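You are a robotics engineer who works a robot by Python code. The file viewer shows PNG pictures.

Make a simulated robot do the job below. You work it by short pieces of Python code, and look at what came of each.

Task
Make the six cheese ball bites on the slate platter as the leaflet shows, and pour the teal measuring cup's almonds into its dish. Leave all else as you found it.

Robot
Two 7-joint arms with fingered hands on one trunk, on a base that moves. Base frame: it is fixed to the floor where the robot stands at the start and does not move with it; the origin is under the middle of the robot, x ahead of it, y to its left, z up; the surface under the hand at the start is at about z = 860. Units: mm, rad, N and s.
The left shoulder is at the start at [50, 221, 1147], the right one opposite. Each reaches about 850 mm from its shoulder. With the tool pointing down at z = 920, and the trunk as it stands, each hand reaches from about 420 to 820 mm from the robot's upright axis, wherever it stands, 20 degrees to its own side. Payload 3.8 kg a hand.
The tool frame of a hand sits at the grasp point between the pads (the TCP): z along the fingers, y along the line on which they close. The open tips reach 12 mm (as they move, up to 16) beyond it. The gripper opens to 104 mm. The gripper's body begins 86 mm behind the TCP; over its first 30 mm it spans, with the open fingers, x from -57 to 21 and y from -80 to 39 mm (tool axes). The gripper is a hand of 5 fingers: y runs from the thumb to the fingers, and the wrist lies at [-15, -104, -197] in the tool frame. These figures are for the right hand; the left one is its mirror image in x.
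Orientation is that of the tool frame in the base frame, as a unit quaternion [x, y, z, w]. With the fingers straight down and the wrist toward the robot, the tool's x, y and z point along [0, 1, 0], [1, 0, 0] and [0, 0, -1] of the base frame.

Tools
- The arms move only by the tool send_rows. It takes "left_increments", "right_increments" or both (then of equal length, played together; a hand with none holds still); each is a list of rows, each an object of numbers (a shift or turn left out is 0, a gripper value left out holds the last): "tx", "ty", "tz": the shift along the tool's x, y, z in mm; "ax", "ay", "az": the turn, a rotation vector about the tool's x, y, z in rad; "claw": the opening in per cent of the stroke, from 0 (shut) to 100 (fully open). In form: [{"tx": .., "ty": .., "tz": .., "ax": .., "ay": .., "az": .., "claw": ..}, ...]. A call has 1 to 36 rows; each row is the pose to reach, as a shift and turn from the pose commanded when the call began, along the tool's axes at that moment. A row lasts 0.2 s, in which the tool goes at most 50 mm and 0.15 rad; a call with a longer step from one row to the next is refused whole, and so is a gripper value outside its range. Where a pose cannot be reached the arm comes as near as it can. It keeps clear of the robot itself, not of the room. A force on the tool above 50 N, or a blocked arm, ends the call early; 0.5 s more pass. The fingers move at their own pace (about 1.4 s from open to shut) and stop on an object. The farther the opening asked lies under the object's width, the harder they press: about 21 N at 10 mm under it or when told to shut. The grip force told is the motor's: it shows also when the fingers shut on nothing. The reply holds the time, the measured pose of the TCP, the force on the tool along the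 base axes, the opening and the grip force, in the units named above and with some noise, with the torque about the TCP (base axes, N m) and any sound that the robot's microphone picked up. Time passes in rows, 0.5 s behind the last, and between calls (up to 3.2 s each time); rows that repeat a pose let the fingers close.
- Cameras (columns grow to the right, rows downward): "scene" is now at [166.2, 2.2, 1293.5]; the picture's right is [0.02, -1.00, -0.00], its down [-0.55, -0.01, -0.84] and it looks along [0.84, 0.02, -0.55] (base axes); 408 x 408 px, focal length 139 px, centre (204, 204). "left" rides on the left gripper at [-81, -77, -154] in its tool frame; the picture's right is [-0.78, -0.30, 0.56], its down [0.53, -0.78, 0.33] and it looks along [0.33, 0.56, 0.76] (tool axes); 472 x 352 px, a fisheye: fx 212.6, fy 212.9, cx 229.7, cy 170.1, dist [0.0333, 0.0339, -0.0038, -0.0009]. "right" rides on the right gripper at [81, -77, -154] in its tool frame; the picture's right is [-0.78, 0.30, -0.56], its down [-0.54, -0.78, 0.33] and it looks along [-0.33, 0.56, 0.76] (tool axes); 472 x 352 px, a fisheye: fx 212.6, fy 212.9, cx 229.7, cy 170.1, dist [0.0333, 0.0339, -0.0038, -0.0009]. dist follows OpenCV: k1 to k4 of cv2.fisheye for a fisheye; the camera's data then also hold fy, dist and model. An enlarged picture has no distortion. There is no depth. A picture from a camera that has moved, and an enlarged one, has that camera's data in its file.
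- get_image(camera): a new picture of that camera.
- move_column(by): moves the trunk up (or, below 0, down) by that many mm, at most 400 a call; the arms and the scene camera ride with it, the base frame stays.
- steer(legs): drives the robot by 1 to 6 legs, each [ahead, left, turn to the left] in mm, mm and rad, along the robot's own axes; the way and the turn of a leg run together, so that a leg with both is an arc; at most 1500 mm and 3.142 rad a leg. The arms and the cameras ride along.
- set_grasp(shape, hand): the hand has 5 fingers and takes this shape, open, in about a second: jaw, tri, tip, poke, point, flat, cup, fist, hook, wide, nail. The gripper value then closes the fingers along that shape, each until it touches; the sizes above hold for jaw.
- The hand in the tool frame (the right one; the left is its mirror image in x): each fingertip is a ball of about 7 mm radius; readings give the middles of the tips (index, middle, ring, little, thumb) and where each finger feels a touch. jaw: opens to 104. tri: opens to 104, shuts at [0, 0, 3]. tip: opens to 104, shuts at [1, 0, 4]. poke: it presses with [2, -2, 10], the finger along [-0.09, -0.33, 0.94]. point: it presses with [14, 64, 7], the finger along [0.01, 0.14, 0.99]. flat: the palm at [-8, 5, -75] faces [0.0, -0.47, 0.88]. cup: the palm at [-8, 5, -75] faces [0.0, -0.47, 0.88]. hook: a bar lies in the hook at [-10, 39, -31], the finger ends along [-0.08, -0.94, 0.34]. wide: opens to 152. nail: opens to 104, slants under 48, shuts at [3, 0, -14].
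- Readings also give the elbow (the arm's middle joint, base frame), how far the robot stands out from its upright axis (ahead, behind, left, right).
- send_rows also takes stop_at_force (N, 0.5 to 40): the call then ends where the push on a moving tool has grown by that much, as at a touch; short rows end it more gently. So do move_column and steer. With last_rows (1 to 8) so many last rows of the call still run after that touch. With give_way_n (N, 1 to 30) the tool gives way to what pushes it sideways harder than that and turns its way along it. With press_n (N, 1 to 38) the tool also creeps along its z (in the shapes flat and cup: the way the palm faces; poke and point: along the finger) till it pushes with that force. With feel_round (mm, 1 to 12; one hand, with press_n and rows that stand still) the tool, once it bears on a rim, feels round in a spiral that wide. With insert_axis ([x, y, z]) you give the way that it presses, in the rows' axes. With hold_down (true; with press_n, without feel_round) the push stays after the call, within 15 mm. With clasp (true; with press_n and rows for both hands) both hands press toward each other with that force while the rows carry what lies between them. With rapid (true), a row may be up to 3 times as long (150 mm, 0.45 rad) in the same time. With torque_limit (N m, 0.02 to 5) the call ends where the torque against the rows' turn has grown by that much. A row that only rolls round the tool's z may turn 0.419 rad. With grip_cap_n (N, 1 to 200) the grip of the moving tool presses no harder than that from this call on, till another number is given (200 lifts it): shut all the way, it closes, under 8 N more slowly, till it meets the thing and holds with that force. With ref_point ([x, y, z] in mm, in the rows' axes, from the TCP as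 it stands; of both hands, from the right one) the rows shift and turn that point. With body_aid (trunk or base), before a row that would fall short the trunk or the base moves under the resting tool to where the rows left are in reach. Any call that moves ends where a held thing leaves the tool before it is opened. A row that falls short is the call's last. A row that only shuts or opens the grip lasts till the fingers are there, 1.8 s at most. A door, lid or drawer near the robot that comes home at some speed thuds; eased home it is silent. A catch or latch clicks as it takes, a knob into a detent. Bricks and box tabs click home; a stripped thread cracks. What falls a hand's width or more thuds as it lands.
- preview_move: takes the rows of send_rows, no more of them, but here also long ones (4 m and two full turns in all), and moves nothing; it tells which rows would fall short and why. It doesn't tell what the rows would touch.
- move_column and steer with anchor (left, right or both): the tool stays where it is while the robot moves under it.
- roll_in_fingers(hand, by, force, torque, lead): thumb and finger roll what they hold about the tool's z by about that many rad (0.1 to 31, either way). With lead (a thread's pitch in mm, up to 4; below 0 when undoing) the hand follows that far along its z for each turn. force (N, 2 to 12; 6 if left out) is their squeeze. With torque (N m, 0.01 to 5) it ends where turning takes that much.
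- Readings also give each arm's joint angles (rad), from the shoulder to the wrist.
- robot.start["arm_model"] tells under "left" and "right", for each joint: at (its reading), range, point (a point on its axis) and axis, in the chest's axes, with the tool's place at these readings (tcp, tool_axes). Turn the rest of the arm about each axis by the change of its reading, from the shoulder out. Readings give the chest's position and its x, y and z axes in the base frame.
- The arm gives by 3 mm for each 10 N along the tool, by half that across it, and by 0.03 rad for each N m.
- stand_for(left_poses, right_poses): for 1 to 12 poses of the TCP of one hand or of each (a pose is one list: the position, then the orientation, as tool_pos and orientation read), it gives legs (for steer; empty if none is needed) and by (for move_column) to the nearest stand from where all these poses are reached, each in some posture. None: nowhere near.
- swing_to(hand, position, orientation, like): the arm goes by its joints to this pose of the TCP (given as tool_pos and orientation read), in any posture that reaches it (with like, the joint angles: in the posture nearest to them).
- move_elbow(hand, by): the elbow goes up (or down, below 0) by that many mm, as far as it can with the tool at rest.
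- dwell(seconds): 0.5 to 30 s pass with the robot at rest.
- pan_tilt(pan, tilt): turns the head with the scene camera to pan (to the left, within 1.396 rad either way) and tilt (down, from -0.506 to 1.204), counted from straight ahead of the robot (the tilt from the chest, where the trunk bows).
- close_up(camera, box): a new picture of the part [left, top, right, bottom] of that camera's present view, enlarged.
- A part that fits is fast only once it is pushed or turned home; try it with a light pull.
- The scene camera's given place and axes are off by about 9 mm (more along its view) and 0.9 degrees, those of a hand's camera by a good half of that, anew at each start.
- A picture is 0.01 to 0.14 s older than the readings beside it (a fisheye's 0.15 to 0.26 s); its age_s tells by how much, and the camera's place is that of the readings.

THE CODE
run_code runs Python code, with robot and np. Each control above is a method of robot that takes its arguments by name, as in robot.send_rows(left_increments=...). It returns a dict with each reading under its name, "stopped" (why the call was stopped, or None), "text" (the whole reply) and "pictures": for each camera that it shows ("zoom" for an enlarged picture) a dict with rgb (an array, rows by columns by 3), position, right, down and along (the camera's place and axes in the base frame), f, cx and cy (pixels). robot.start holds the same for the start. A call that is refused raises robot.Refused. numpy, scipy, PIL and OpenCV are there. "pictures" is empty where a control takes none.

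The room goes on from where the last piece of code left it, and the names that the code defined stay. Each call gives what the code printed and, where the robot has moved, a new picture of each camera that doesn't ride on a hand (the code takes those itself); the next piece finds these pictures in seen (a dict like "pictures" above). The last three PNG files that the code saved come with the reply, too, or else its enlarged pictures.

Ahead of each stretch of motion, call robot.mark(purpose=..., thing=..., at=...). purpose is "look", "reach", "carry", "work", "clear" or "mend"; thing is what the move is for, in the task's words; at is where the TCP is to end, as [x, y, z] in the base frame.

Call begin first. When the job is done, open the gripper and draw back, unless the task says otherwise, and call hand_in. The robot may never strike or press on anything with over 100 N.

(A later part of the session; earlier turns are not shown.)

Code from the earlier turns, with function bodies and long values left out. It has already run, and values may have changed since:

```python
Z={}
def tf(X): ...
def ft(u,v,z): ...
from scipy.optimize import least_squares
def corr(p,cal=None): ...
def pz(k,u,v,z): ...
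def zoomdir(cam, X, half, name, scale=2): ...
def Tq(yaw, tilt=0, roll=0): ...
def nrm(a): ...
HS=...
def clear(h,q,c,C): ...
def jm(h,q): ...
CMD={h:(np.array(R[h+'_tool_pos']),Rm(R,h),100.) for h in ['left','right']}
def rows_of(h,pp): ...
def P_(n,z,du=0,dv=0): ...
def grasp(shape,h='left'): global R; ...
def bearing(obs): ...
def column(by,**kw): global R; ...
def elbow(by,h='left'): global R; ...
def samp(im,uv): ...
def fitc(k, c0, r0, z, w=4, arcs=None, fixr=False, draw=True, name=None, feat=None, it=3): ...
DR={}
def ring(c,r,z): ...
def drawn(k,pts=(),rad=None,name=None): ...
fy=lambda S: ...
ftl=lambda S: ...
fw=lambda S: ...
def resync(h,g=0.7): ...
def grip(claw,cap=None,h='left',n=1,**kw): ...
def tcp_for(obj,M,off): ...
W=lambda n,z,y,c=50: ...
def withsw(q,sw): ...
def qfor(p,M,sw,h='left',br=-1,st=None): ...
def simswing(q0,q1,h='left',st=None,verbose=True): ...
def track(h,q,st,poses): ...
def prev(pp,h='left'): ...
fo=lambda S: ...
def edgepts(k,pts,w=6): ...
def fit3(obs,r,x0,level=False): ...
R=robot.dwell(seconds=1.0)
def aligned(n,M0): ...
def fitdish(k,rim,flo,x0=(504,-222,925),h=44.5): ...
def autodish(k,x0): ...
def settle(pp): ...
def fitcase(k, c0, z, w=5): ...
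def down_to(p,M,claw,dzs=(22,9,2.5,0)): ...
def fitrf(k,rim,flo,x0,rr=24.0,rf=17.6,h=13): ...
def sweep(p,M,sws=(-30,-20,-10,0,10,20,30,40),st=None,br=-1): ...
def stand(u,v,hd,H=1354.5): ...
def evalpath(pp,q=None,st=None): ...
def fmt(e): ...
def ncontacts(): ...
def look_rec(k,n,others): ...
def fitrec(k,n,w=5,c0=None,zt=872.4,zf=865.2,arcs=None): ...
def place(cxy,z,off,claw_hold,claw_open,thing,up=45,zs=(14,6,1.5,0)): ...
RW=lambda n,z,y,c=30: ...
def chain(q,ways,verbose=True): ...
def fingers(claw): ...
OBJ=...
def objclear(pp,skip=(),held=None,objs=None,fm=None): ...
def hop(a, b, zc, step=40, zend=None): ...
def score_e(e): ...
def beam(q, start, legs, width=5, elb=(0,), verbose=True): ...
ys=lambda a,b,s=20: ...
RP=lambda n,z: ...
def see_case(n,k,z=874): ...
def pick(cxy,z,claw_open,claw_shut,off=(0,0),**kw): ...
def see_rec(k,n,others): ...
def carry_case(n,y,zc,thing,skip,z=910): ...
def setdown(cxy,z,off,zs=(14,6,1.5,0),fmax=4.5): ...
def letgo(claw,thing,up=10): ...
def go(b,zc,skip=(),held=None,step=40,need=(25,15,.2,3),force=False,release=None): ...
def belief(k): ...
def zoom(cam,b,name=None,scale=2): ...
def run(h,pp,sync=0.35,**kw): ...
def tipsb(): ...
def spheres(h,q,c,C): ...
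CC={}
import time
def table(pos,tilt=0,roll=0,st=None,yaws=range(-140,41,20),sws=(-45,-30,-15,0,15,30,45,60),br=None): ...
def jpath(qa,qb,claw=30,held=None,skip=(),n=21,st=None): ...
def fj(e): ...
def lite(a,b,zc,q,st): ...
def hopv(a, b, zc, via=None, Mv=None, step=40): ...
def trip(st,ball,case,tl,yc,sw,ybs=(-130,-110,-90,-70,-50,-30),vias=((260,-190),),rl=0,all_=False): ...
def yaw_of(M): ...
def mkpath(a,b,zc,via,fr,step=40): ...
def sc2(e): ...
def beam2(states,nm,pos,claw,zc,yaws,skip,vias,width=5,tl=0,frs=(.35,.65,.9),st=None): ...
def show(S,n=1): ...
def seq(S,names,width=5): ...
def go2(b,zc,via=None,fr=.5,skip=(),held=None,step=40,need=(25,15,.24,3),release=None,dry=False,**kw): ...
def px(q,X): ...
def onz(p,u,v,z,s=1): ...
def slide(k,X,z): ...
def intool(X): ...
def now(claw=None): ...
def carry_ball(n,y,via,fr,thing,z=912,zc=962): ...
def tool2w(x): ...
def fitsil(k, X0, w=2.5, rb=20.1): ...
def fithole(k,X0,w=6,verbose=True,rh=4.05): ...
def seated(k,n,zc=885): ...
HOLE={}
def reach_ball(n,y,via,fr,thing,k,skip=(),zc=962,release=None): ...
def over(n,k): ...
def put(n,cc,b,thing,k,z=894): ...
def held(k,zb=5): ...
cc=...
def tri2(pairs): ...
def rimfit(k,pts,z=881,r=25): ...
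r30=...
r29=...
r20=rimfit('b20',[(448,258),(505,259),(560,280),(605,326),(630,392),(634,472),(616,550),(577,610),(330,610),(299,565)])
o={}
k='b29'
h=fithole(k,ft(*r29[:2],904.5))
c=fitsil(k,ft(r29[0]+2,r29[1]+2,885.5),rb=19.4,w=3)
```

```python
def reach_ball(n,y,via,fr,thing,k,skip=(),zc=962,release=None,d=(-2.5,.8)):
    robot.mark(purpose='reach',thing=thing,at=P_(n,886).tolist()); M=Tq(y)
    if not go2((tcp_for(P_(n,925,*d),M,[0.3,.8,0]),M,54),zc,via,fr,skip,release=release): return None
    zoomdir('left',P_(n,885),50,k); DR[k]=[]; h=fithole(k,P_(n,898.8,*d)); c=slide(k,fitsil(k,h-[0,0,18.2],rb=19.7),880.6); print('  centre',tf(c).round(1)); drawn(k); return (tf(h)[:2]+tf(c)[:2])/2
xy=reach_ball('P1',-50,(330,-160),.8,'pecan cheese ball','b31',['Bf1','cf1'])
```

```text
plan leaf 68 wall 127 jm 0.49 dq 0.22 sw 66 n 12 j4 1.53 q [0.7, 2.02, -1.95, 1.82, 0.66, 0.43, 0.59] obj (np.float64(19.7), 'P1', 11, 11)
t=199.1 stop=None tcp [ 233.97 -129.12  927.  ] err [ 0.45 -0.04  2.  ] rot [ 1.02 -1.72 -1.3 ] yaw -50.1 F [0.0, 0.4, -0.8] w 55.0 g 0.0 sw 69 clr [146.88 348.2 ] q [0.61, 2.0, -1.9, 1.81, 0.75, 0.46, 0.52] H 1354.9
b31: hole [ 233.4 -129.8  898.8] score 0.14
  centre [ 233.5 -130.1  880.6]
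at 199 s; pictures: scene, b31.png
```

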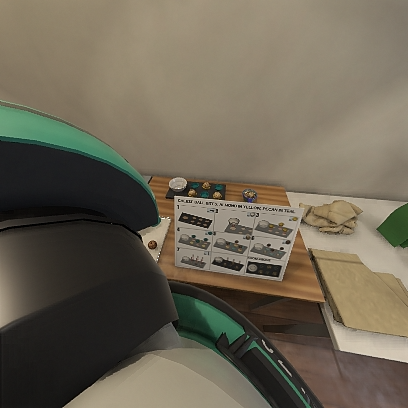

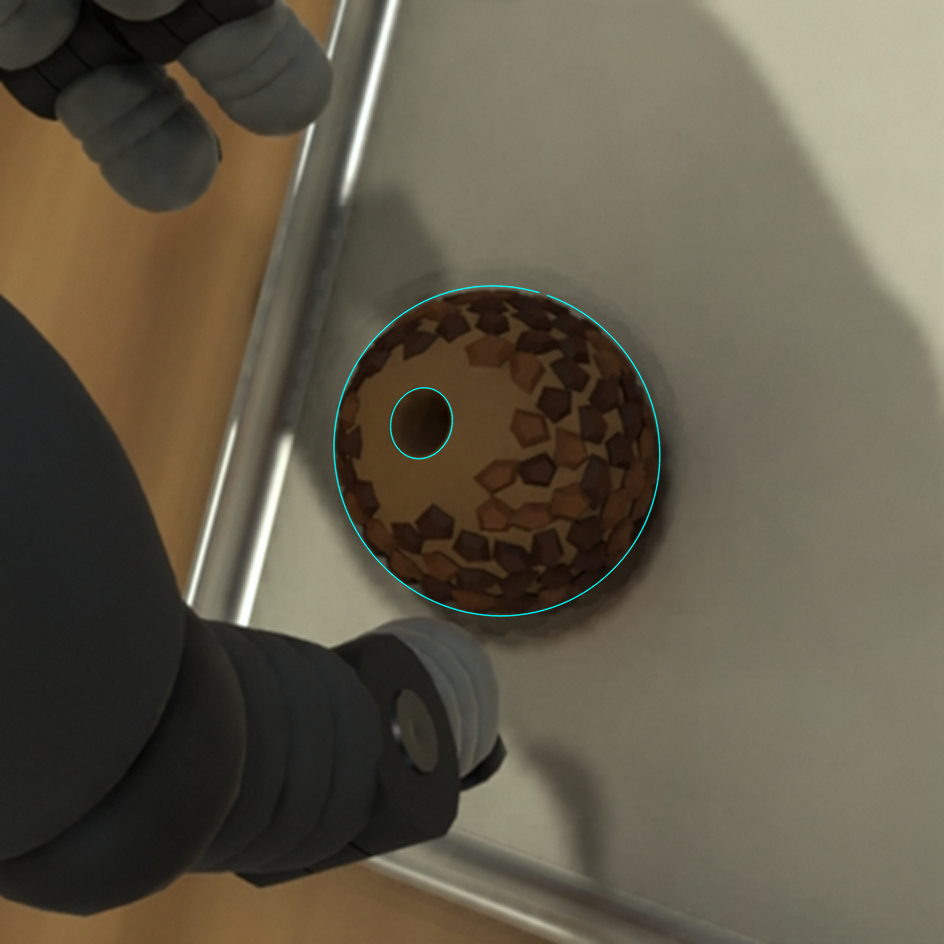

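```python
def sound(): return R['left_wrist_force'][2]<1.4 and R['left_tool_pos'][2]<887.9
if pick(xy,886,52,22,off=(0,.5)) and sound():
    OBJ.pop('P1',None)
    if carry_ball('b3',-22,(330,-165),.8,'pecan cheese ball'): b,cc=over('b3','b32')
```

```text
pick leaf 145 wall 350 jm 0.54 dq 0.06 sw 71 n 5 j4 1.72 q [0.71, 1.88, -2.03, 1.72, 0.86, 0.47, 0.41]
t=201.3 stop=None tcp [ 232.45 -129.72  884.2 ] err [-0.66 -0.12 -1.8 ] rot [ 0.77 -1.3  -0.98] yaw -50.1 F [0.1, 0.5, 0.3] w 31.9 g 4.8 sw 71 clr [145.08 349.68] q [0.7, 1.88, -2.03, 1.72, 0.86, 0.47, 0.4] H 1354.9
    left_touch : [[-5.7, 16.4, 5.0], [7.9, 18.3, 3.3], None, None, [-0.2, -17.3, 4.9]]
   tips [-7.9, 22.0, 4.3] [8.3, 22.6, 5.0] [-0.2, -23.9, 3.3]
plan leaf 53 wall 43 jm 0.49 dq 0.18 sw 4 n 18 j4 0.92 q [0.99, 0.9, -1.37, 0.92, 1.1, -0.55, 0.53] obj (np.float64(28.2), 'Bf3', 17, 1)
t=205.3 stop=None tcp [ 546.48 -465.78  912.1 ] err [0.07 0.02 0.1 ] rot [ 2.83 -0.02 -5.18] yaw -22.3 F [0.6, -0.6, -0.1] w 32.9 g 4.7 sw 2 clr [71.41 43.81] q [0.97, 0.9, -1.32, 0.93, 1.08, -0.56, 0.52] H 1354.7
    left_touch : [[-6.3, 16.9, 4.2], [8.0, 18.7, 3.9], None, None, [0.0, -18.2, 4.2]]
  ball in tool [0.6 0.9], hole [1.  0.4], lean [ 1. -2.]
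b32: case centre [ 545.7 -463.6] dia 49.0 pts 74
  case off [-1.01  2.28]
at 205 s; pictures: scene, b32.png
```

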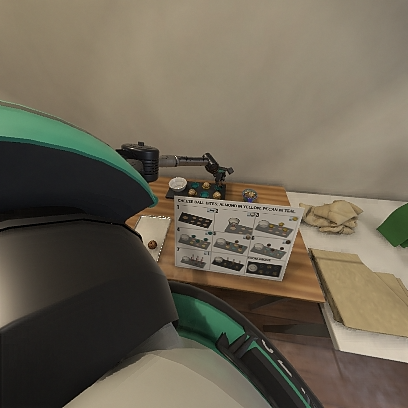

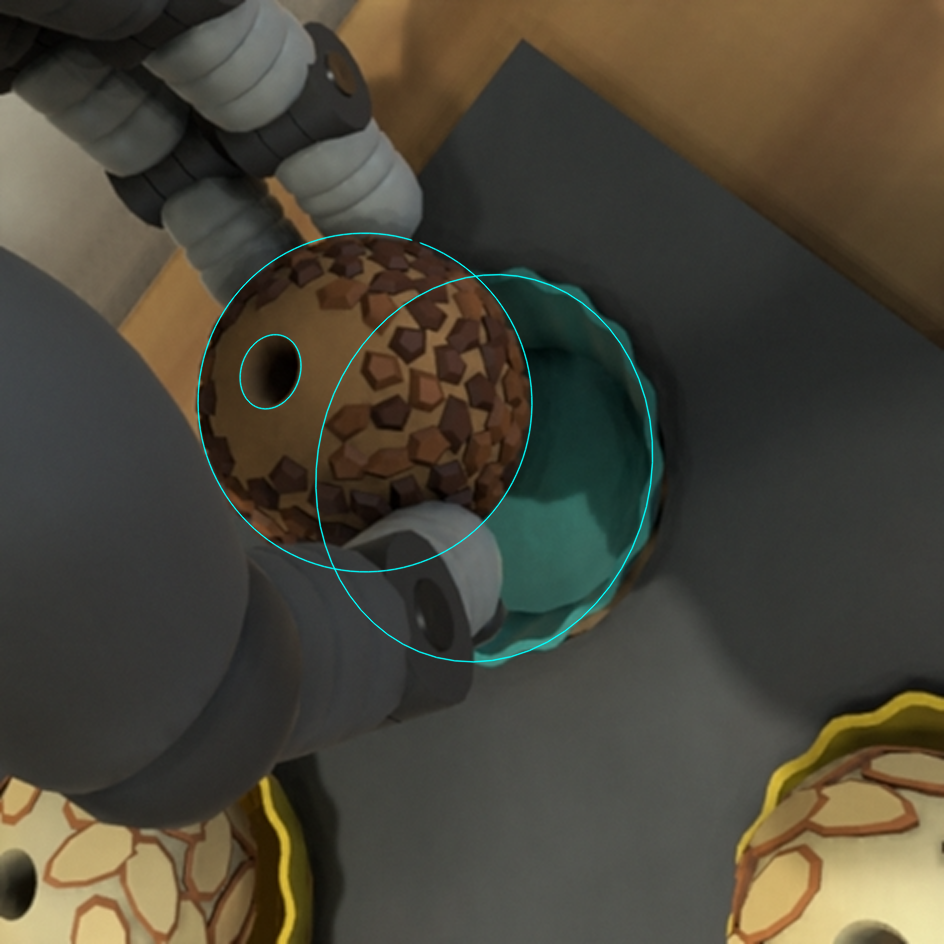

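```python
def seated(k,n,zc=886):
    DR[k]=[]; cc=fitcase(k,CC[n],881,w=3); h=fithole(k,ft(*cc,zc+18.2)); c=slide(k,fitsil(k,ft(*cc,zc),rb=19.5,w=3),zc); print('  ball-case',(tf(c)[:2]-cc).round(1),'hole-ball',(tf(h)-tf(c))[:2].round(1)); drawn(k); return tf(h),tf(c)
def put(n,cc,b,thing,k,z=895):
    if setdown(cc,z,(b[0],b[1]),zs=(10,4,1,0),fmax=4):
        letgo(50,thing,up=12); zoomdir('left',RP(n,890),55,k); HOLE[n]=seated(k,n); OBJ['B'+n]=(*CC[n],19.5,905); return True
if put('b3',cc+[-1.3,-1.2],b,'pecan cheese ball','b33'):
    S=seq(now(),['P2','b1','P3','f2'],width=4); show(S,2)
```

```text
t=206.4 stop=None tcp [ 543.3  -465.95  895.4 ] err [-0.04 -0.92  0.4 ] rot [ 2.13 -0.02 -2.48] yaw -22.2 F [-0.6, 0.9, 2.6] w 32.9 g 5.2 sw 3 clr [61.61 47.12] q [0.94, 0.87, -1.32, 0.89, 1.08, -0.53, 0.52] H 1354.7
    left_touch : [[-6.0, 16.3, 4.3], [10.4, 18.9, 7.3], None, None, [-0.4, -19.1, 5.6]]
t=208.5 stop=None tcp [ 541.49 -466.22  905.1 ] err [-1.86 -1.19 -1.9 ] rot [ 2.16  2.81 -2.48] yaw -22.2 F [0.2, 0.1, 0.0] w 52.3 g 0.1 sw 2 clr [69.12 47.99] q [0.95, 0.9, -1.32, 0.94, 1.06, -0.55, 0.54] H 1354.7
b33: case centre [ 547.2 -462.9] dia 49.1 pts 92
b33: hole [ 547.4 -462.7  904.2] score 0.09
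  ball-case [0.3 0.1] hole-ball [-0.1  0.1]
score 42
   P2 -70 (300, -200) 0.35 leaf 27 wall 47 jm 0.33 dq 0.21 sw 75 n 14 j4 1.05 q [0.64, 1.92, -2.05, 2.04, 0.91, 0.39, -0.05]
   b1 -20 (330, -150) 0.9 leaf 59 wall 47 jm 0.33 dq 0.17 sw 13 n 15 j4 0.96 q [0.77, 1.14, -1.24, 0.96, 1.42, -0.41, 0.18]
   P3 -70 (300, -200) 0.35 leaf 53 wall 47 jm 0.27 dq 0.20 sw 98 n 13 j4 1.07 q [0.42, 1.89, -2.1, 2.08, 1.17, 0.61, -0.4]
   f2 -30 (300, -200) 0.65 leaf 35 wall 118 jm 0.26 dq 0.16 sw 6 n 12 j4 1.37 q [0.49, 1.2, -0.95, 1.37, 0.98, -0.49, 0.49]
score 42
   P2 -70 (300, -200) 0.35 leaf 27 wall 47 jm 0.33 dq 0.21 sw 75 n 14 j4 1.05 q [0.64, 1.92, -2.05, 2.04, 0.91, 0.39, -0.05]
   b1 -20 (330, -150) 0.9 leaf 59 wall 47 jm 0.33 dq 0.17 sw 13 n 15 j4 0.96 q [0.77, 1.14, -1.24, 0.96, 1.42, -0.41, 0.18]
   P3 -70 (300, -200) 0.35 leaf 53 wall 47 jm 0.27 dq 0.20 sw 98 n 13 j4 1.07 q [0.42, 1.89, -2.1, 2.08, 1.17, 0.61, -0.4]
   f2 -10 (330, -150) 0.35 leaf 52 wall 128 jm 0.28 dq 0.19 sw 3 n 14 j4 1.44 q [0.5, 1.17, -0.96, 1.44, 0.6, -0.71, 1.12]
at 208 s; pictures: scene, b33.png
```

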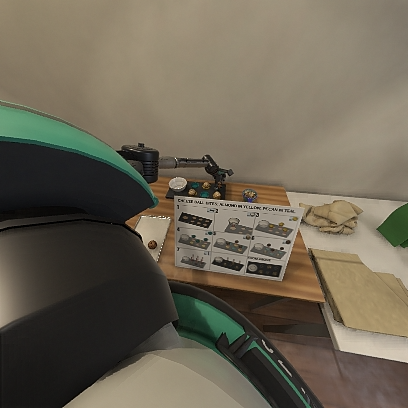

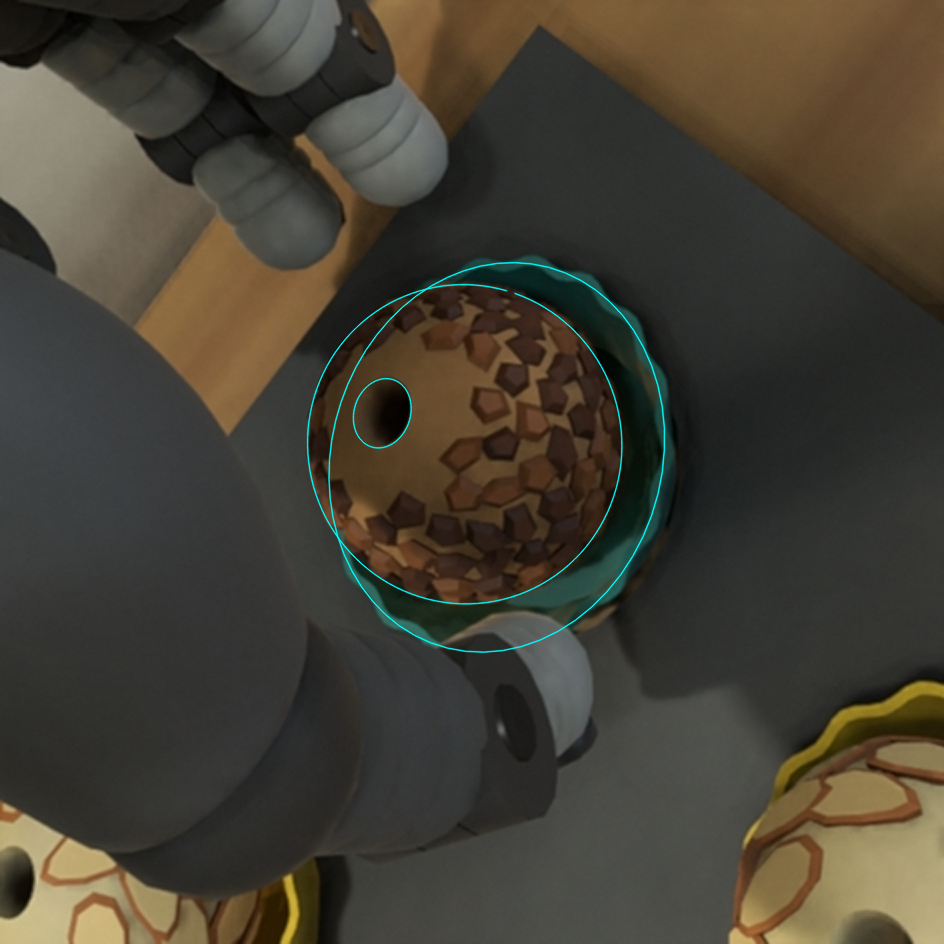

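```python
def opts(pos,claw,yaws,vias,frs,zc=962,a=None,q=None,top=8):
    a=a or CMD['left']; o=[]
    for y in yaws:
        for via in vias:
            for fr in frs:
                e=evalpath(mkpath(a,(pos,Tq(y),claw),zc,via,fr),q); o.append((sc2(e)-e['n']*.3,y,via,fr,e))
    o.sort(key=lambda x:-x[0])
    for s,y,via,fr,e in o[:top]: print(round(s),y,via,fr,fmt(e))
    return o
o=opts(P_('P2',888),54,[-60,-70,-80,-90],[(330,-150),(320,-175),(280,-160)],[.25,.35,.5,.65])
```

```text
49 -70 (320, -175) 0.25 leaf 46 wall 46 jm 0.34 dq 0.19 sw 78 n 19 j4 1.00 q [0.51, 1.9, -1.96, 2.04, 1.0, 0.43, -0.12]
43 -60 (280, -160) 0.5 leaf 33 wall 46 jm 0.31 dq 0.24 sw 83 n 18 j4 1.01 q [0.43, 1.89, -1.93, 2.08, 1.36, 0.49, -0.33]
42 -60 (320, -175) 0.35 leaf 46 wall 46 jm 0.30 dq 0.30 sw 84 n 18 j4 1.01 q [0.38, 1.89, -1.89, 2.08, 1.38, 0.5, -0.33]
42 -90 (280, -160) 0.25 leaf 34 wall 46 jm 0.43 dq 0.19 sw 77 n 22 j4 1.00 q [0.26, 1.87, -1.67, 1.96, 0.52, 0.48, 0.15]
42 -80 (280, -160) 0.25 leaf 34 wall 46 jm 0.39 dq 0.19 sw 72 n 21 j4 1.00 q [0.66, 1.92, -2.03, 2.0, 0.53, 0.4, 0.2]
42 -70 (280, -160) 0.35 leaf 33 wall 46 jm 0.35 dq 0.19 sw 75 n 19 j4 1.00 q [0.66, 1.93, -2.07, 2.04, 0.9, 0.39, -0.05]
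42 -80 (280, -160) 0.35 leaf 34 wall 46 jm 0.39 dq 0.34 sw 85 n 20 j4 1.00 q [0.03, 1.87, -1.53, 2.0, 0.95, 0.52, -0.11]
38 -60 (330, -150) 0.25 leaf 61 wall 46 jm 0.30 dq 0.41 sw 86 n 19 j4 1.00 q [0.27, 1.88, -1.8, 2.08, 1.41, 0.53, -0.34]
at 208 s; pictures: none, as the robot has not moved
```

```python
xy=reach_ball('P2',-70,(320,-175),.25,'pecan cheese ball','b34',['Bb3','cb3'],d=(-3.5,1))
```

```text
plan leaf 46 wall 46 jm 0.34 dq 0.19 sw 77 n 19 j4 1.00 q [0.44, 2.04, -1.88, 2.14, 0.92, 0.43, -0.03] obj (np.float64(19.6), 'P2', 18, 11)
t=212.7 stop=None tcp [ 121.67 -206.52  925.3 ] err [0.06 0.16 0.3 ] rot [ 3.75  1.4  -0.62] yaw -70.0 F [0.2, -0.5, 0.4] w 55.4 g 0.1 sw 77 clr [ 61.28 465.34] q [0.46, 2.05, -1.89, 2.15, 0.89, 0.42, -0.02] H 1352.6
b34: hole [ 121.7 -208.2  898.8] score 0.10
  centre [ 121.8 -208.4  880.6]
at 213 s; pictures: scene, b34.png
```

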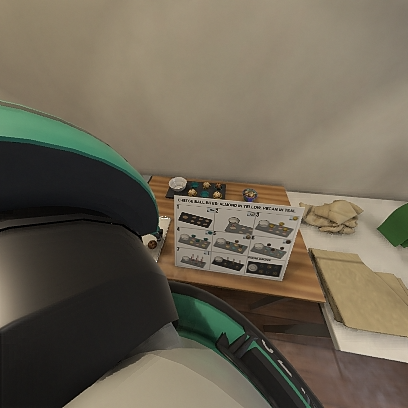

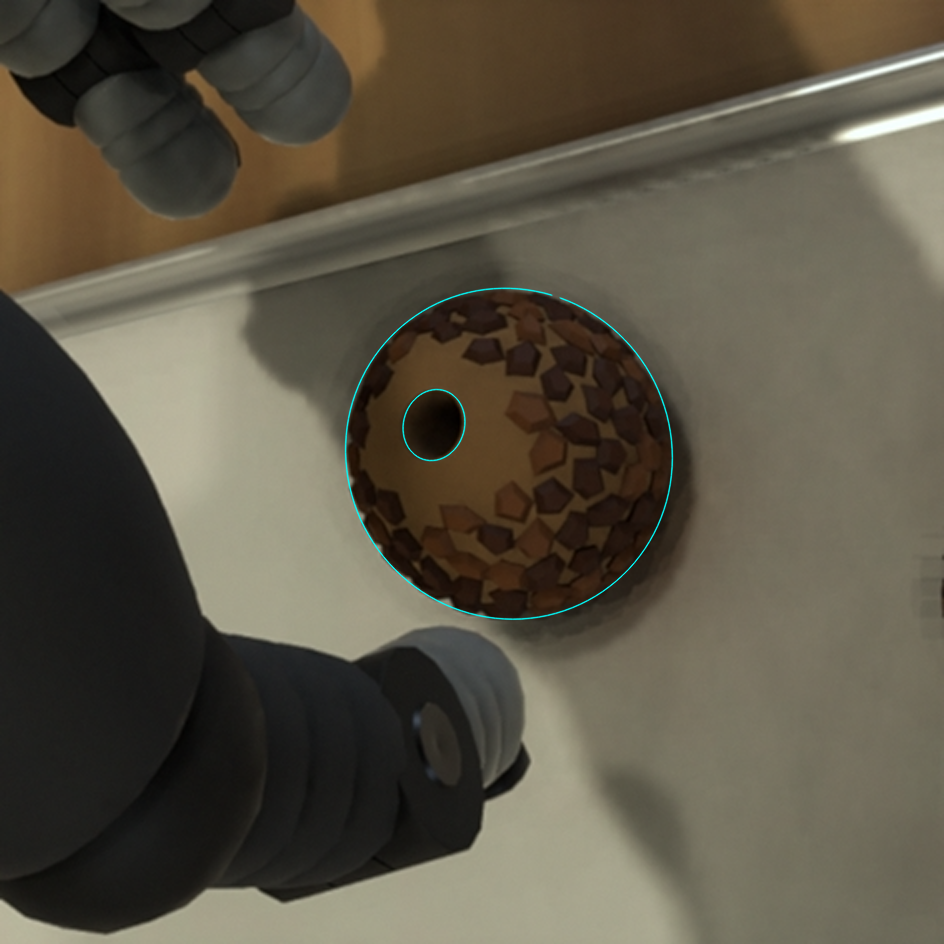

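```python
if pick(xy,886,48,22,off=(0,.5)) and sound():
    OBJ.pop('P2',None); S=seq(now(),['b1','P3'],width=6); show(S,3)
```

```text
pick leaf 60 wall 465 jm 0.39 dq 0.06 sw 78 n 5 j4 2.05 q [0.55, 1.91, -2.0, 2.05, 0.99, 0.42, -0.12]
t=214.9 stop=None tcp [ 121.87 -208.52  885.4 ] err [ 0.3  -0.72 -0.6 ] rot [ 2.83  1.06 -0.47] yaw -70.0 F [0.5, 0.0, 1.7] w 32.4 g 4.5 sw 78 clr [ 59.03 465.58] q [0.55, 1.91, -2.0, 2.05, 1.0, 0.42, -0.13] H 1352.6
    left_touch : [[-6.8, 18.1, 4.3], [6.9, 17.5, 4.0], None, None, [-1.5, -18.5, 4.1]]
   tips [-8.6, 22.8, 4.5] [8.1, 22.5, 4.0] [0.3, -24.0, 2.6]
at 215 s; pictures: scene
```

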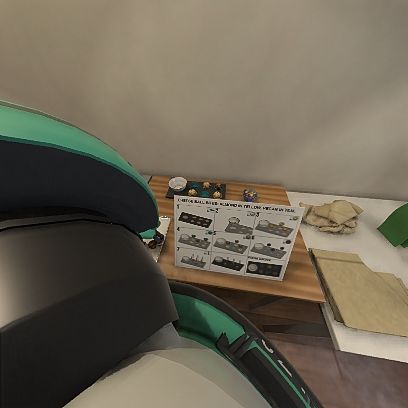

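```python
OBJ.pop('P2',None); o=opts(RP('b1',895),22,[-20,-10,0],[(330,-150),(320,-175),(300,-200)],[.35,.5,.65,.9],top=6)
for s,y,via,fr,e in o[:3]:
    print('then'); opts(P_('P3',888,-5,1),54,[-70,-80,-90],[(330,-150),(320,-175),(280,-160)],[.25,.35,.5],a=(RP('b1',895),Tq(y),50),q=e['q'],top=2)
```

```text
48 0 (320, -175) 0.35 leaf 59 wall 55 jm 0.33 dq 0.22 sw -11 n 17 j4 1.06 q [0.44, 1.01, -0.62, 1.06, 0.71, -0.71, 0.78]
48 0 (320, -175) 0.5 leaf 59 wall 55 jm 0.33 dq 0.24 sw 20 n 17 j4 1.06 q [0.98, 1.15, -1.57, 1.06, 0.94, -0.52, 1.08]
47 0 (330, -150) 0.5 leaf 59 wall 55 jm 0.33 dq 0.18 sw 8 n 17 j4 1.06 q [0.73, 1.13, -1.15, 1.06, 0.85, -0.6, 0.97]
47 -10 (320, -175) 0.5 leaf 59 wall 52 jm 0.33 dq 0.30 sw -18 n 16 j4 1.03 q [0.36, 0.97, -0.43, 1.03, 0.83, -0.67, 0.4]
47 0 (300, -200) 0.35 leaf 53 wall 55 jm 0.33 dq 0.19 sw 11 n 16 j4 1.06 q [0.78, 1.14, -1.24, 1.06, 0.87, -0.58, 0.99]
47 -10 (300, -200) 0.5 leaf 52 wall 52 jm 0.33 dq 0.19 sw 15 n 16 j4 1.03 q [0.83, 1.16, -1.34, 1.03, 1.1, -0.45, 0.68]
then
49 -90 (330, -150) 0.5 leaf 87 wall 55 jm 0.34 dq 0.25 sw 99 n 18 j4 1.13 q [0.01, 1.87, -1.7, 2.04, 0.89, 0.6, -0.34]
47 -90 (320, -175) 0.5 leaf 77 wall 55 jm 0.33 dq 0.23 sw 88 n 18 j4 1.13 q [0.5, 1.93, -2.08, 2.04, 0.6, 0.5, -0.13]
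then
46 -90 (320, -175) 0.35 leaf 65 wall 55 jm 0.33 dq 0.17 sw 87 n 20 j4 1.13 q [0.54, 1.93, -2.11, 2.04, 0.57, 0.49, -0.1]
44 -80 (280, -160) 0.5 leaf 62 wall 55 jm 0.31 dq 0.26 sw 90 n 18 j4 1.13 q [0.57, 1.94, -2.18, 2.06, 0.83, 0.51, -0.24]
then
48 -90 (280, -160) 0.5 leaf 66 wall 55 jm 0.33 dq 0.17 sw 87 n 19 j4 1.13 q [0.55, 1.94, -2.12, 2.04, 0.56, 0.49, -0.1]
47 -90 (330, -150) 0.35 leaf 84 wall 55 jm 0.33 dq 0.16 sw 84 n 20 j4 1.13 q [0.67, 1.96, -2.2, 2.04, 0.45, 0.47, -0.01]
at 215 s; pictures: none, as the robot has not moved
```

```python
if carry_ball('b1',-8,(305,-195),.45,'pecan cheese ball',zc=966): b,cc=over('b1','b35')
```

```text
plan leaf 58 wall 53 jm 0.32 dq 0.17 sw 2 n 17 j4 1.10 q [0.58, 1.15, -0.9, 1.1, 0.96, -0.59, 0.66] obj (np.float64(18.8), 'dish', 11, 14)
t=218.9 stop=None tcp [ 543.51 -315.    910.5 ] err [ 0.04 -0.1  -1.5 ] rot [-1.57  1.25 -4.33] yaw -8.2 F [0.5, 0.3, -0.6] w 30.4 g 5.0 sw 3 clr [125.63  53.72] q [0.59, 1.14, -0.93, 1.08, 0.97, -0.58, 0.65] H 1355.2
    left_touch : [[-5.8, 18.4, 5.5], [7.2, 17.4, 4.9], None, None, [-0.3, -16.9, 4.8]]
  ball in tool [-1.1 -0. ], hole [-1.2 -2.4], lean [-0. -7.]
b35: case centre [ 542.6 -314.3] dia 49.2 pts 78
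  case off [-1.14  0.68]
at 219 s; pictures: scene, b35.png
```

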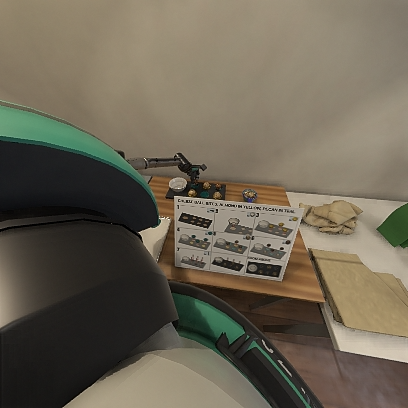

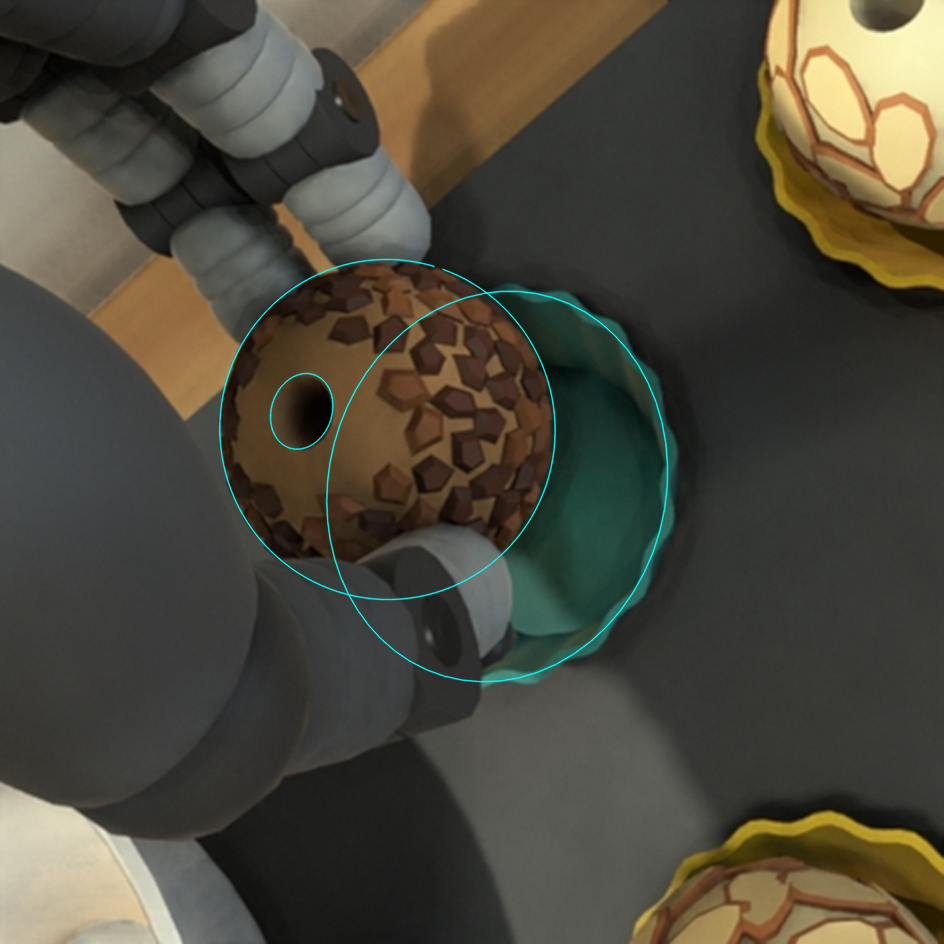

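```python
if put('b1',cc+[-2.4,-0.8],np.array([-.5,.6,0]),'pecan cheese ball','b36',z=895.3):
    o=opts(P_('P3',888,-5,1),54,[-70,-80,-90],[(330,-150),(320,-175),(280,-160)],[.25,.35,.5],top=5)
```

```text
t=219.8 stop=None tcp [ 540.01 -315.48  895.7 ] err [ 0.31 -1.    0.4 ] rot [-1.18  0.94 -3.27] yaw -8.2 F [0.4, 0.5, 0.8] w 30.4 g 4.9 sw 3 clr [119.83  58.2 ] q [0.57, 1.13, -0.94, 1.06, 0.95, -0.55, 0.67] H 1355.2
    left_touch : [[-6.0, 18.1, 5.3], [8.1, 17.4, 6.6], None, None, [0.1, -16.7, 3.7]]
t=221.8 stop=None tcp [ 538.54 -315.13  906.7 ] err [-1.16 -0.64 -0.6 ] rot [-1.18  0.94 -3.27] yaw -8.2 F [-1.1, 0.4, 0.7] w 51.9 g 0.1 sw 4 clr [124.38  59.37] q [0.57, 1.16, -0.93, 1.11, 0.95, -0.57, 0.69] H 1355.2
b36: case centre [ 543.5 -314.2] dia 48.2 pts 96
b36: hole [ 543.1 -313.5  904.2] score 0.12
  ball-case [-0.4  0.3] hole-ball [-0.   0.4]
48 -90 (320, -175) 0.35 leaf 72 wall 58 jm 0.33 dq 0.17 sw 87 n 19 j4 1.16 q [0.56, 1.93, -2.13, 2.03, 0.56, 0.49, -0.1]
46 -90 (330, -150) 0.35 leaf 87 wall 58 jm 0.34 dq 0.36 sw 102 n 19 j4 1.16 q [-0.16, 1.86, -1.56, 2.03, 0.96, 0.64, -0.39]
45 -90 (280, -160) 0.5 leaf 71 wall 58 jm 0.34 dq 0.39 sw 103 n 18 j4 1.16 q [-0.17, 1.86, -1.55, 2.03, 0.97, 0.64, -0.39]
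45 -80 (330, -150) 0.35 leaf 87 wall 58 jm 0.31 dq 0.16 sw 92 n 18 j4 1.16 q [0.54, 1.92, -2.16, 2.06, 0.87, 0.53, -0.27]
44 -80 (280, -160) 0.5 leaf 69 wall 58 jm 0.31 dq 0.16 sw 90 n 18 j4 1.16 q [0.62, 1.94, -2.22, 2.06, 0.8, 0.5, -0.22]
at 222 s; pictures: scene, b36.png
```

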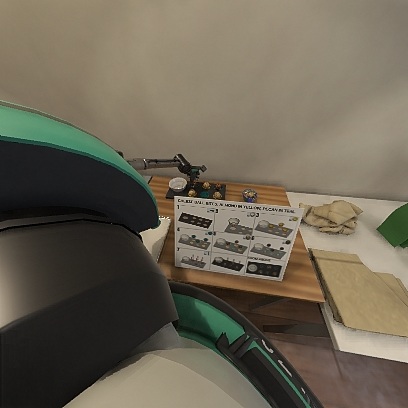

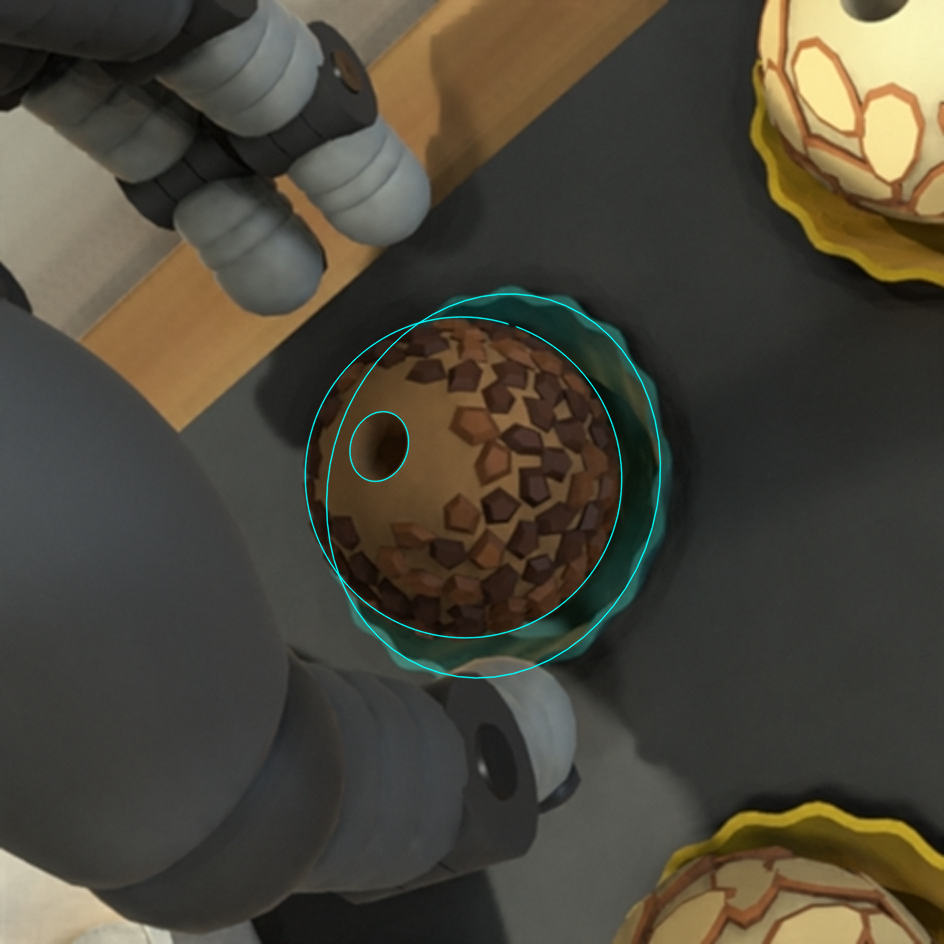

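```python
pp=mkpath(CMD['left'],(P_('P3',886,-5,1),Tq(-85),54),962,(320,-175),.35); pv=robot.preview_move(left_increments=rows_of('left',pp)); print(pv['text'])
if 'short' not in pv['text'] or 'none' in pv['text'].lower() or 'no row' in pv['text'].lower():
    xy=reach_ball('P3',-85,(320,-175),.35,'pecan cheese ball','b37',['Bb1','cb1'],d=(-5,1))
```

```text
every row is in reach
left fingertips at the last pose, as now bent (base frame): [[481.0, -55.0, 883.0], [496.0, -47.0, 883.0], [494.0, -4.0, 943.0], [504.0, 2.0, 949.0], [460.0, 9.0, 884.0]]
plan leaf 70 wall 58 jm 0.32 dq 0.19 sw 80 n 18 j4 1.17 q [0.67, 2.12, -2.18, 2.14, 0.35, 0.46, 0.12] obj (np.float64(19.6), 'Bf1', 0, 0)
t=226.2 stop=None tcp [  51.55 -182.71  924.3 ] err [ 0.5  -0.94 -0.7 ] rot [-0.9   3.9   6.11] yaw -84.7 F [0.4, 0.2, 0.0] w 55.2 g 0.1 sw 82 clr [ 93.65 535.36] q [0.64, 2.1, -2.16, 2.15, 0.41, 0.47, 0.07] H 1355.7
b37: hole [  53.3 -181.6  898.8] score 0.13
  centre [  53.3 -181.9  880.6]
at 226 s; pictures: scene, b37.png
```

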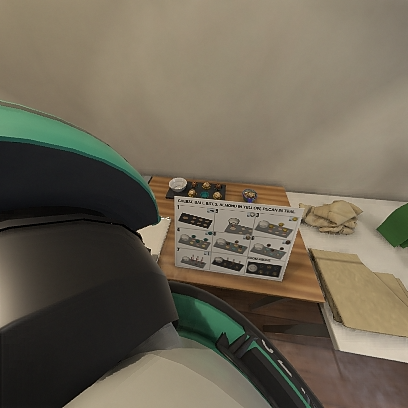

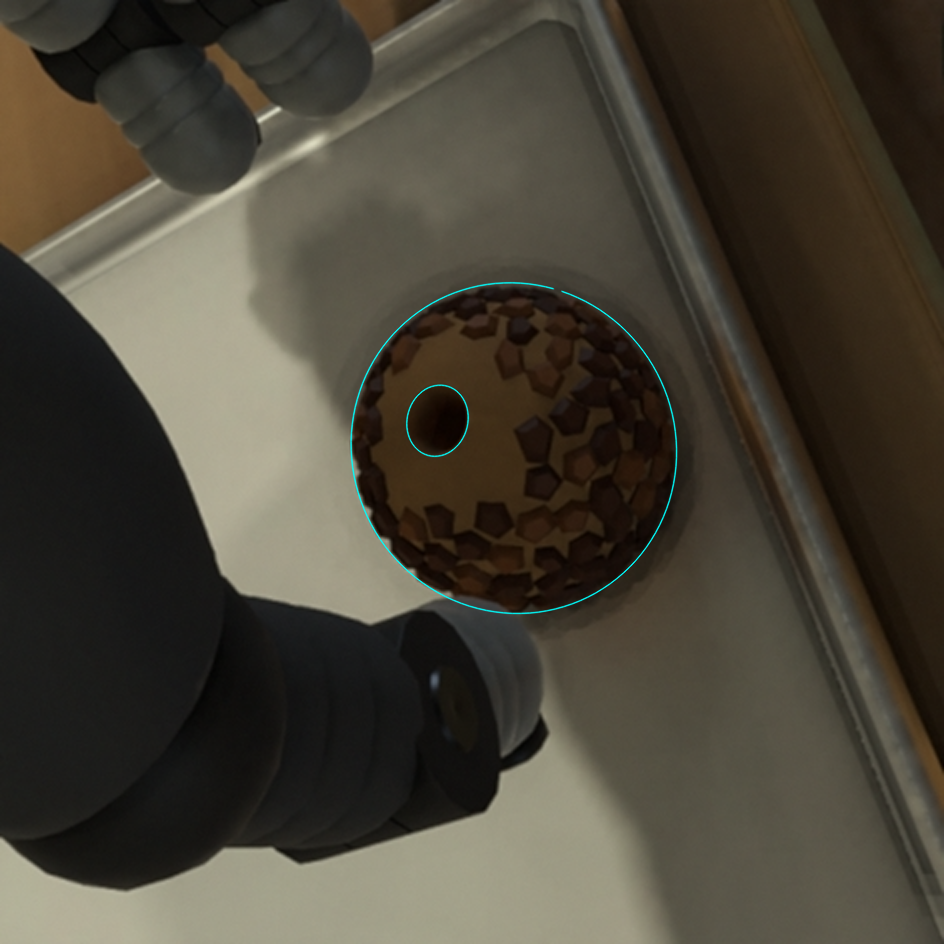

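```python
print(pick(xy,885.8,50,22,off=(0,.5)))
OBJ.pop('P3',None)
print(HS)
print('          '+''.join(f'{y:5d} ' for y in range(-160,21,20)))
def score(h,q,st):
    a,b=clear(h,q,*st); j=jm(h,q); return min(a,b+15,j.min()*200,(q[3]-.4)*200)
for n in ['s1','s3','s6']:
    print(n); table(P_(n,935),0,yaws=range(-160,21,20),sws=(0,15,30,45,60,75))
```

```text
pick leaf 89 wall 532 jm 0.26 dq 0.07 sw 83 n 5 j4 2.03 q [0.78, 1.98, -2.31, 2.03, 0.5, 0.45, -0.01]
t=228.4 stop=None tcp [  52.33 -182.9   886.4 ] err [-0.94 -1.64  0.6 ] rot [-2.63  2.49  4.61] yaw -84.7 F [0.5, -0.4, 0.4] w 31.3 g 4.7 sw 83 clr [ 88.07 533.2 ] q [0.78, 1.98, -2.3, 2.04, 0.5, 0.45, -0.01] H 1355.7
    left_touch : [[-7.3, 17.2, 5.6], [6.7, 18.0, 4.6], None, None, [-0.9, -17.8, 3.1]]
   tips [-7.8, 23.5, 3.1] [8.1, 24.0, 4.3] [0.0, -24.7, 2.8]
True
[[  81.  -80. -160.   27.]
 [  55.  -72. -152.   14.]
 [  30.  -68. -150.   14.]
 [ -15.  -60. -138.   37.]
 [ -15.  -42. -114.   33.]
 [   0.  -15.  -98.   24.]
 [ -35.  -15.  -98.   24.]
 [   2.   15.  -80.   22.]
 [ -36.   15.  -80.   22.]
 [   2.  -42.  -70.   22.]
 [   2.  -48.  -35.   15.]
 [   6.   42.  -45.   14.]
 [ -44.   38.  -45.   14.]
 [ -18.   42.  -45.   14.]]
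           -160  -140  -120  -100   -80   -60   -40   -20     0    20 
s1
  sw   0:   33+   38+   48+   59+   23+  -14-  -36+  -26-  -29+  -29+
  sw  15:   33+   38+   48+   59+   23+  -14-  -36-     .  -29+  -28+
  sw  30:   33+   38+   48+   38-   23+  -14-  -36-  -26-  -25+  -28+
  sw  45:     .     .    6-   59+   23+  -14+  -36-  -26-  -24-  -28+
  sw  60:     .     .   19+   54+   23+  -14+  -36-  -26-  -24-  -29+
  sw  75:     .     .   15+   38-   23+  -14+  -36-  -26-  -24-  -30+
s3
  sw   0:   25+   31+   40+    5+  -23+  -38-  -35+  -33-  -25+  -25+
  sw  15:   25+   31+   40+    5+  -23+  -38-  -35+  -34+  -25+  -25+
  sw  30:   25+   31+   40+    5+     .  -38+  -35+     .     .  -25+
  sw  45:    5-     .     .    5+  -23+  -38-  -35-  -40-  -26+     .
  sw  60:     .     .     .    5+  -23+  -38+  -35-  -33-  -28+  -25+
  sw  75:     .     .    2-    5+  -23+  -38+  -35+  -33-     .     .
s6
  sw   0:   14+   19+   29+   -7+  -34+  -28+  -40-  -33+  -23-  -23-
  sw  15:   14+   19+   29+   -7+  -34+  -28+  -38-  -33+  -23-  -23-
  sw  30:   14+   19+   29+   -7+  -34+  -28+  -33-  -33+  -23-  -23-
  sw  45:   14+   11+     .     .     .     .     .     .     .     .
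  sw  60:     .     .     .     .  -34+  -28+  -25-     .     .     .
  sw  75:     .     .     .     .     .     .     .     .     .     .
at 228 s; pictures: scene
```

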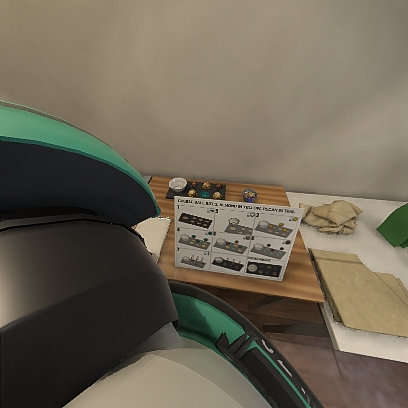

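```python
def beam3(states,nm,pos,claw,zc,yaws,vias=(None,),frs=(.5,),width=6,st=None,rl=0,tl=0):
    new=[]
    for s,cost,q,a,hist in states:
        for y in yaws:
            b=(pos,Tq(y,tl,rl),claw)
            for via in vias:
                for fr in (frs if via is not None else (.5,)):
                    pp=mkpath(a,b,zc,via,fr,step=60); e=evalpath(pp,q,st); s_=sc2(e)
                    new.append((min(s,s_),cost+e['n']*.5-s_*.1,e['q'],b,hist+[(nm,y,via,fr,e)]))
    new.sort(key=lambda x:-x[0]+x[1]); out=[]
    for x in new:
        if all(np.abs(x[2]-o[2]).max()>.2 for o in out): out.append(x)
        if len(out)>=width: break
    return out
t0=time.time()
Sa=beam3(now(),'f2',RP('f2',895),22,962,[-75,-60,-45,-30],[(330,-150),(320,-175),(300,-200)],(.35,.65,.9),width=10); show(Sa,10)
YS=[-110,-118,-126]
S=Sa
for s_,b_,yy in [('s6','b3',[-50,-40,-30,-15]),('s4','b2',[-55,-45,-30,-15])]:
    S=beam3(S,s_,P_(s_,932),25,975,YS,width=8); S=beam3(S,b_,RP(b_,950),0,985,yy,width=8)
show(S,3); print(time.time()-t0)
```

```text
score 52
   f2 -75 (330, -150) 0.35 leaf 92 wall 121 jm 0.34 dq 0.38 sw -8 n 13 j4 0.93 q [0.54, 1.0, -0.73, 0.93, -1.25, 0.88, 1.91]
score 49
   f2 -30 (320, -175) 0.9 leaf 45 wall 118 jm 0.32 dq 0.36 sw -3 n 15 j4 1.36 q [0.31, 1.13, -0.68, 1.36, 0.95, -0.56, 0.39]
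score 43
   f2 -60 (330, -150) 0.35 leaf 89 wall 116 jm 0.34 dq 0.59 sw -8 n 13 j4 1.12 q [0.38, 1.05, -0.61, 1.12, -1.46, 0.69, 2.33]
score 43
   f2 -30 (300, -200) 0.9 leaf 28 wall 118 jm 0.32 dq 0.19 sw 17 n 15 j4 1.36 q [0.83, 1.25, -1.42, 1.36, 1.0, -0.39, 0.63]
score 36
   f2 -75 (300, -200) 0.9 leaf 74 wall 121 jm 0.33 dq 0.72 sw -18 n 12 j4 0.93 q [0.46, 0.94, -0.51, 0.93, -1.42, 0.95, 1.93]
score -9
   f2 -60 (300, -200) 0.9 leaf 59 wall 127 jm 0.01 dq 0.56 sw 69 n 12 j4 1.34 q [-1.14, 2.22, -0.0, 1.38, 0.91, 0.37, 1.0]
score -22
   f2 -45 (300, -200) 0.9 leaf 38 wall 107 jm 0.01 dq 0.89 sw 64 n 13 j4 1.40 q [-1.14, 2.19, 0.06, 1.42, 1.49, 0.17, 0.59]
score -27
   f2 -30 (330, -150) 0.35 leaf 64 wall 126 jm 0.01 dq 1.01 sw 69 n 14 j4 1.50 q [-1.14, 2.28, 0.0, 1.52, -0.59, -0.19, 2.99]
score 40
   f2 -75 (330, -150) 0.35 leaf 92 wall 121 jm 0.34 dq 0.38 sw -8 n 13 j4 0.93 q [0.54, 1.0, -0.73, 0.93, -1.25, 0.88, 1.91]
   s6 -118 None 0.5 leaf 25 wall 121 jm 0.87 dq 0.19 sw -14 n 10 j4 1.03 q [0.59, 0.97, -0.86, 1.44, -1.41, 1.09, 1.86]
   b3 -50 None 0.5 leaf 31 wall 39 jm 0.32 dq 0.20 sw -19 n 12 j4 0.81 q [0.83, 0.85, -0.82, 0.81, -1.68, 0.77, 2.6]
   s4 -118 None 0.5 leaf 33 wall 56 jm 0.38 dq 0.16 sw -4 n 12 j4 0.97 q [0.43, 1.16, -0.77, 1.5, -1.27, 1.08, 1.7]
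   b2 -55 None 0.5 leaf 39 wall 39 jm 0.61 dq 0.21 sw -16 n 12 j4 0.78 q [0.75, 0.95, -0.74, 0.78, -1.47, 0.85, 2.29]
score 40
   f2 -75 (330, -150) 0.35 leaf 92 wall 121 jm 0.34 dq 0.38 sw -8 n 13 j4 0.93 q [0.54, 1.0, -0.73, 0.93, -1.25, 0.88, 1.91]
   s6 -118 None 0.5 leaf 25 wall 121 jm 0.87 dq 0.19 sw -14 n 10 j4 1.03 q [0.59, 0.97, -0.86, 1.44, -1.41, 1.09, 1.86]
   b3 -50 None 0.5 leaf 31 wall 39 jm 0.32 dq 0.20 sw -19 n 12 j4 0.81 q [0.83, 0.85, -0.82, 0.81, -1.68, 0.77, 2.6]
   s4 -118 None 0.5 leaf 33 wall 56 jm 0.38 dq 0.16 sw -4 n 12 j4 0.97 q [0.43, 1.16, -0.77, 1.5, -1.27, 1.08, 1.7]
   b2 -45 None 0.5 leaf 39 wall 39 jm 0.32 dq 0.18 sw -12 n 13 j4 0.92 q [0.7, 1.01, -0.78, 0.92, -1.6, 0.73, 2.62]
score 40
   f2 -30 (320, -175) 0.9 leaf 45 wall 118 jm 0.32 dq 0.36 sw -3 n 15 j4 1.36 q [0.31, 1.13, -0.68, 1.36, 0.95, -0.56, 0.39]
   s6 -118 None 0.5 leaf 25 wall 118 jm 0.84 dq 0.18 sw -19 n 16 j4 1.44 q [0.52, 0.93, -0.74, 1.44, 1.66, -1.15, -1.28]
   b3 -50 None 0.5 leaf 31 wall 39 jm 0.78 dq 0.20 sw -25 n 12 j4 0.81 q [0.79, 0.82, -0.69, 0.81, 1.37, -0.81, -0.55]
   s4 -118 None 0.5 leaf 33 wall 56 jm 0.83 dq 0.16 sw -9 n 12 j4 0.97 q [0.34, 1.11, -0.63, 1.5, 1.81, -1.13, -1.43]
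   b2 -55 None 0.5 leaf 39 wall 39 jm 0.74 dq 0.21 sw -22 n 12 j4 0.78 q [0.71, 0.92, -0.62, 0.78, 1.57, -0.88, -0.85]
15.219962120056152
at 228 s; pictures: none, as the robot has not moved
```

```python
rng=np.random.default_rng(1); q0=np.array(R['left_joint angles']); res=[]
for y in (-10,-20,-30):
    for via in [(330,-150),(320,-175),(300,-190),(260,-170)]:
        for fr in (.5,.65,.8,.9):
            pp=settle(mkpath(CMD['left'],(RP('f2',912),Tq(y),22),962,via,fr)); e=evalpath(pp)
            if sc2(e)<38 or e['q'][5]>0: continue
            es=[evalpath(pp,q0+rng.normal(0,.05,7)) for _ in range(4)]
            res.append((min(sc2(x) for x in es+[e])-e['n']*.3,y,via,fr,e,max(np.abs(x['q']-e['q']).max() for x in es)))
res.sort(key=lambda x:-x[0])
for s,y,via,fr,e,d in res[:8]: print(round(s),y,via,fr,fmt(e),'spread %.2f'%d)
```

```text
48 -10 (330, -150) 0.5 leaf 53 wall 128 jm 0.34 dq 0.25 sw -9 n 19 j4 1.48 q [0.25, 1.09, -0.56, 1.48, 0.58, -0.81, 0.94] spread 0.02
48 -10 (320, -175) 0.5 leaf 42 wall 128 jm 0.33 dq 0.21 sw -1 n 18 j4 1.48 q [0.4, 1.17, -0.8, 1.48, 0.61, -0.76, 1.05] spread 0.02
48 -20 (320, -175) 0.65 leaf 43 wall 122 jm 0.33 dq 0.24 sw -5 n 18 j4 1.45 q [0.28, 1.14, -0.62, 1.45, 0.74, -0.68, 0.72] spread 0.04
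48 -20 (330, -150) 0.8 leaf 50 wall 122 jm 0.34 dq 0.14 sw 9 n 20 j4 1.45 q [0.62, 1.25, -1.11, 1.45, 0.77, -0.58, 0.9] spread 0.05
48 -10 (330, -150) 0.65 leaf 50 wall 128 jm 0.34 dq 0.17 sw 10 n 19 j4 1.48 q [0.74, 1.24, -1.26, 1.48, 0.65, -0.69, 1.21] spread 0.01
47 -20 (330, -150) 0.9 leaf 49 wall 122 jm 0.33 dq 0.14 sw 19 n 21 j4 1.45 q [1.01, 1.28, -1.61, 1.45, 0.78, -0.5, 1.06] spread 0.05
47 -30 (320, -175) 0.9 leaf 42 wall 118 jm 0.33 dq 0.25 sw -2 n 19 j4 1.41 q [0.3, 1.17, -0.66, 1.41, 0.96, -0.58, 0.41] spread 0.13
47 -10 (330, -150) 0.8 leaf 50 wall 128 jm 0.33 dq 0.18 sw 23 n 21 j4 1.48 q [1.22, 1.24, -1.86, 1.48, 0.67, -0.6, 1.38] spread 0.04
at 228 s; pictures: none, as the robot has not moved
```

```python
if carry_ball('f2',-20,(330,-150),.8,'pecan cheese ball',zc=962): b,cc=over('f2','b38')
```

```text
plan leaf 51 wall 122 jm 0.34 dq 0.14 sw 9 n 20 j4 1.45 q [0.6, 1.25, -1.1, 1.45, 0.78, -0.57, 0.89] obj (np.float64(25.4), 'Bb2', 19, 12)
t=229.4 stop=stopped in row 3 (left hand): the held thing left the tool; the commanded pose is now the measured one tcp [  57.23 -180.18  923.8 ] err [0. 0. 0.] rot [0. 0. 0.] yaw -84.4 F [0.3, 0.7, -0.4] w 21.5 g 4.9 sw 81 clr [ 95.07 530.23] q [0.62, 2.1, -2.14, 2.14, 0.43, 0.47, 0.08] H 1356.5
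   > stopped in row 3 (left hand): the held thing left the tool; the commanded pose is now the measured one
at 229 s; pictures: scene
```

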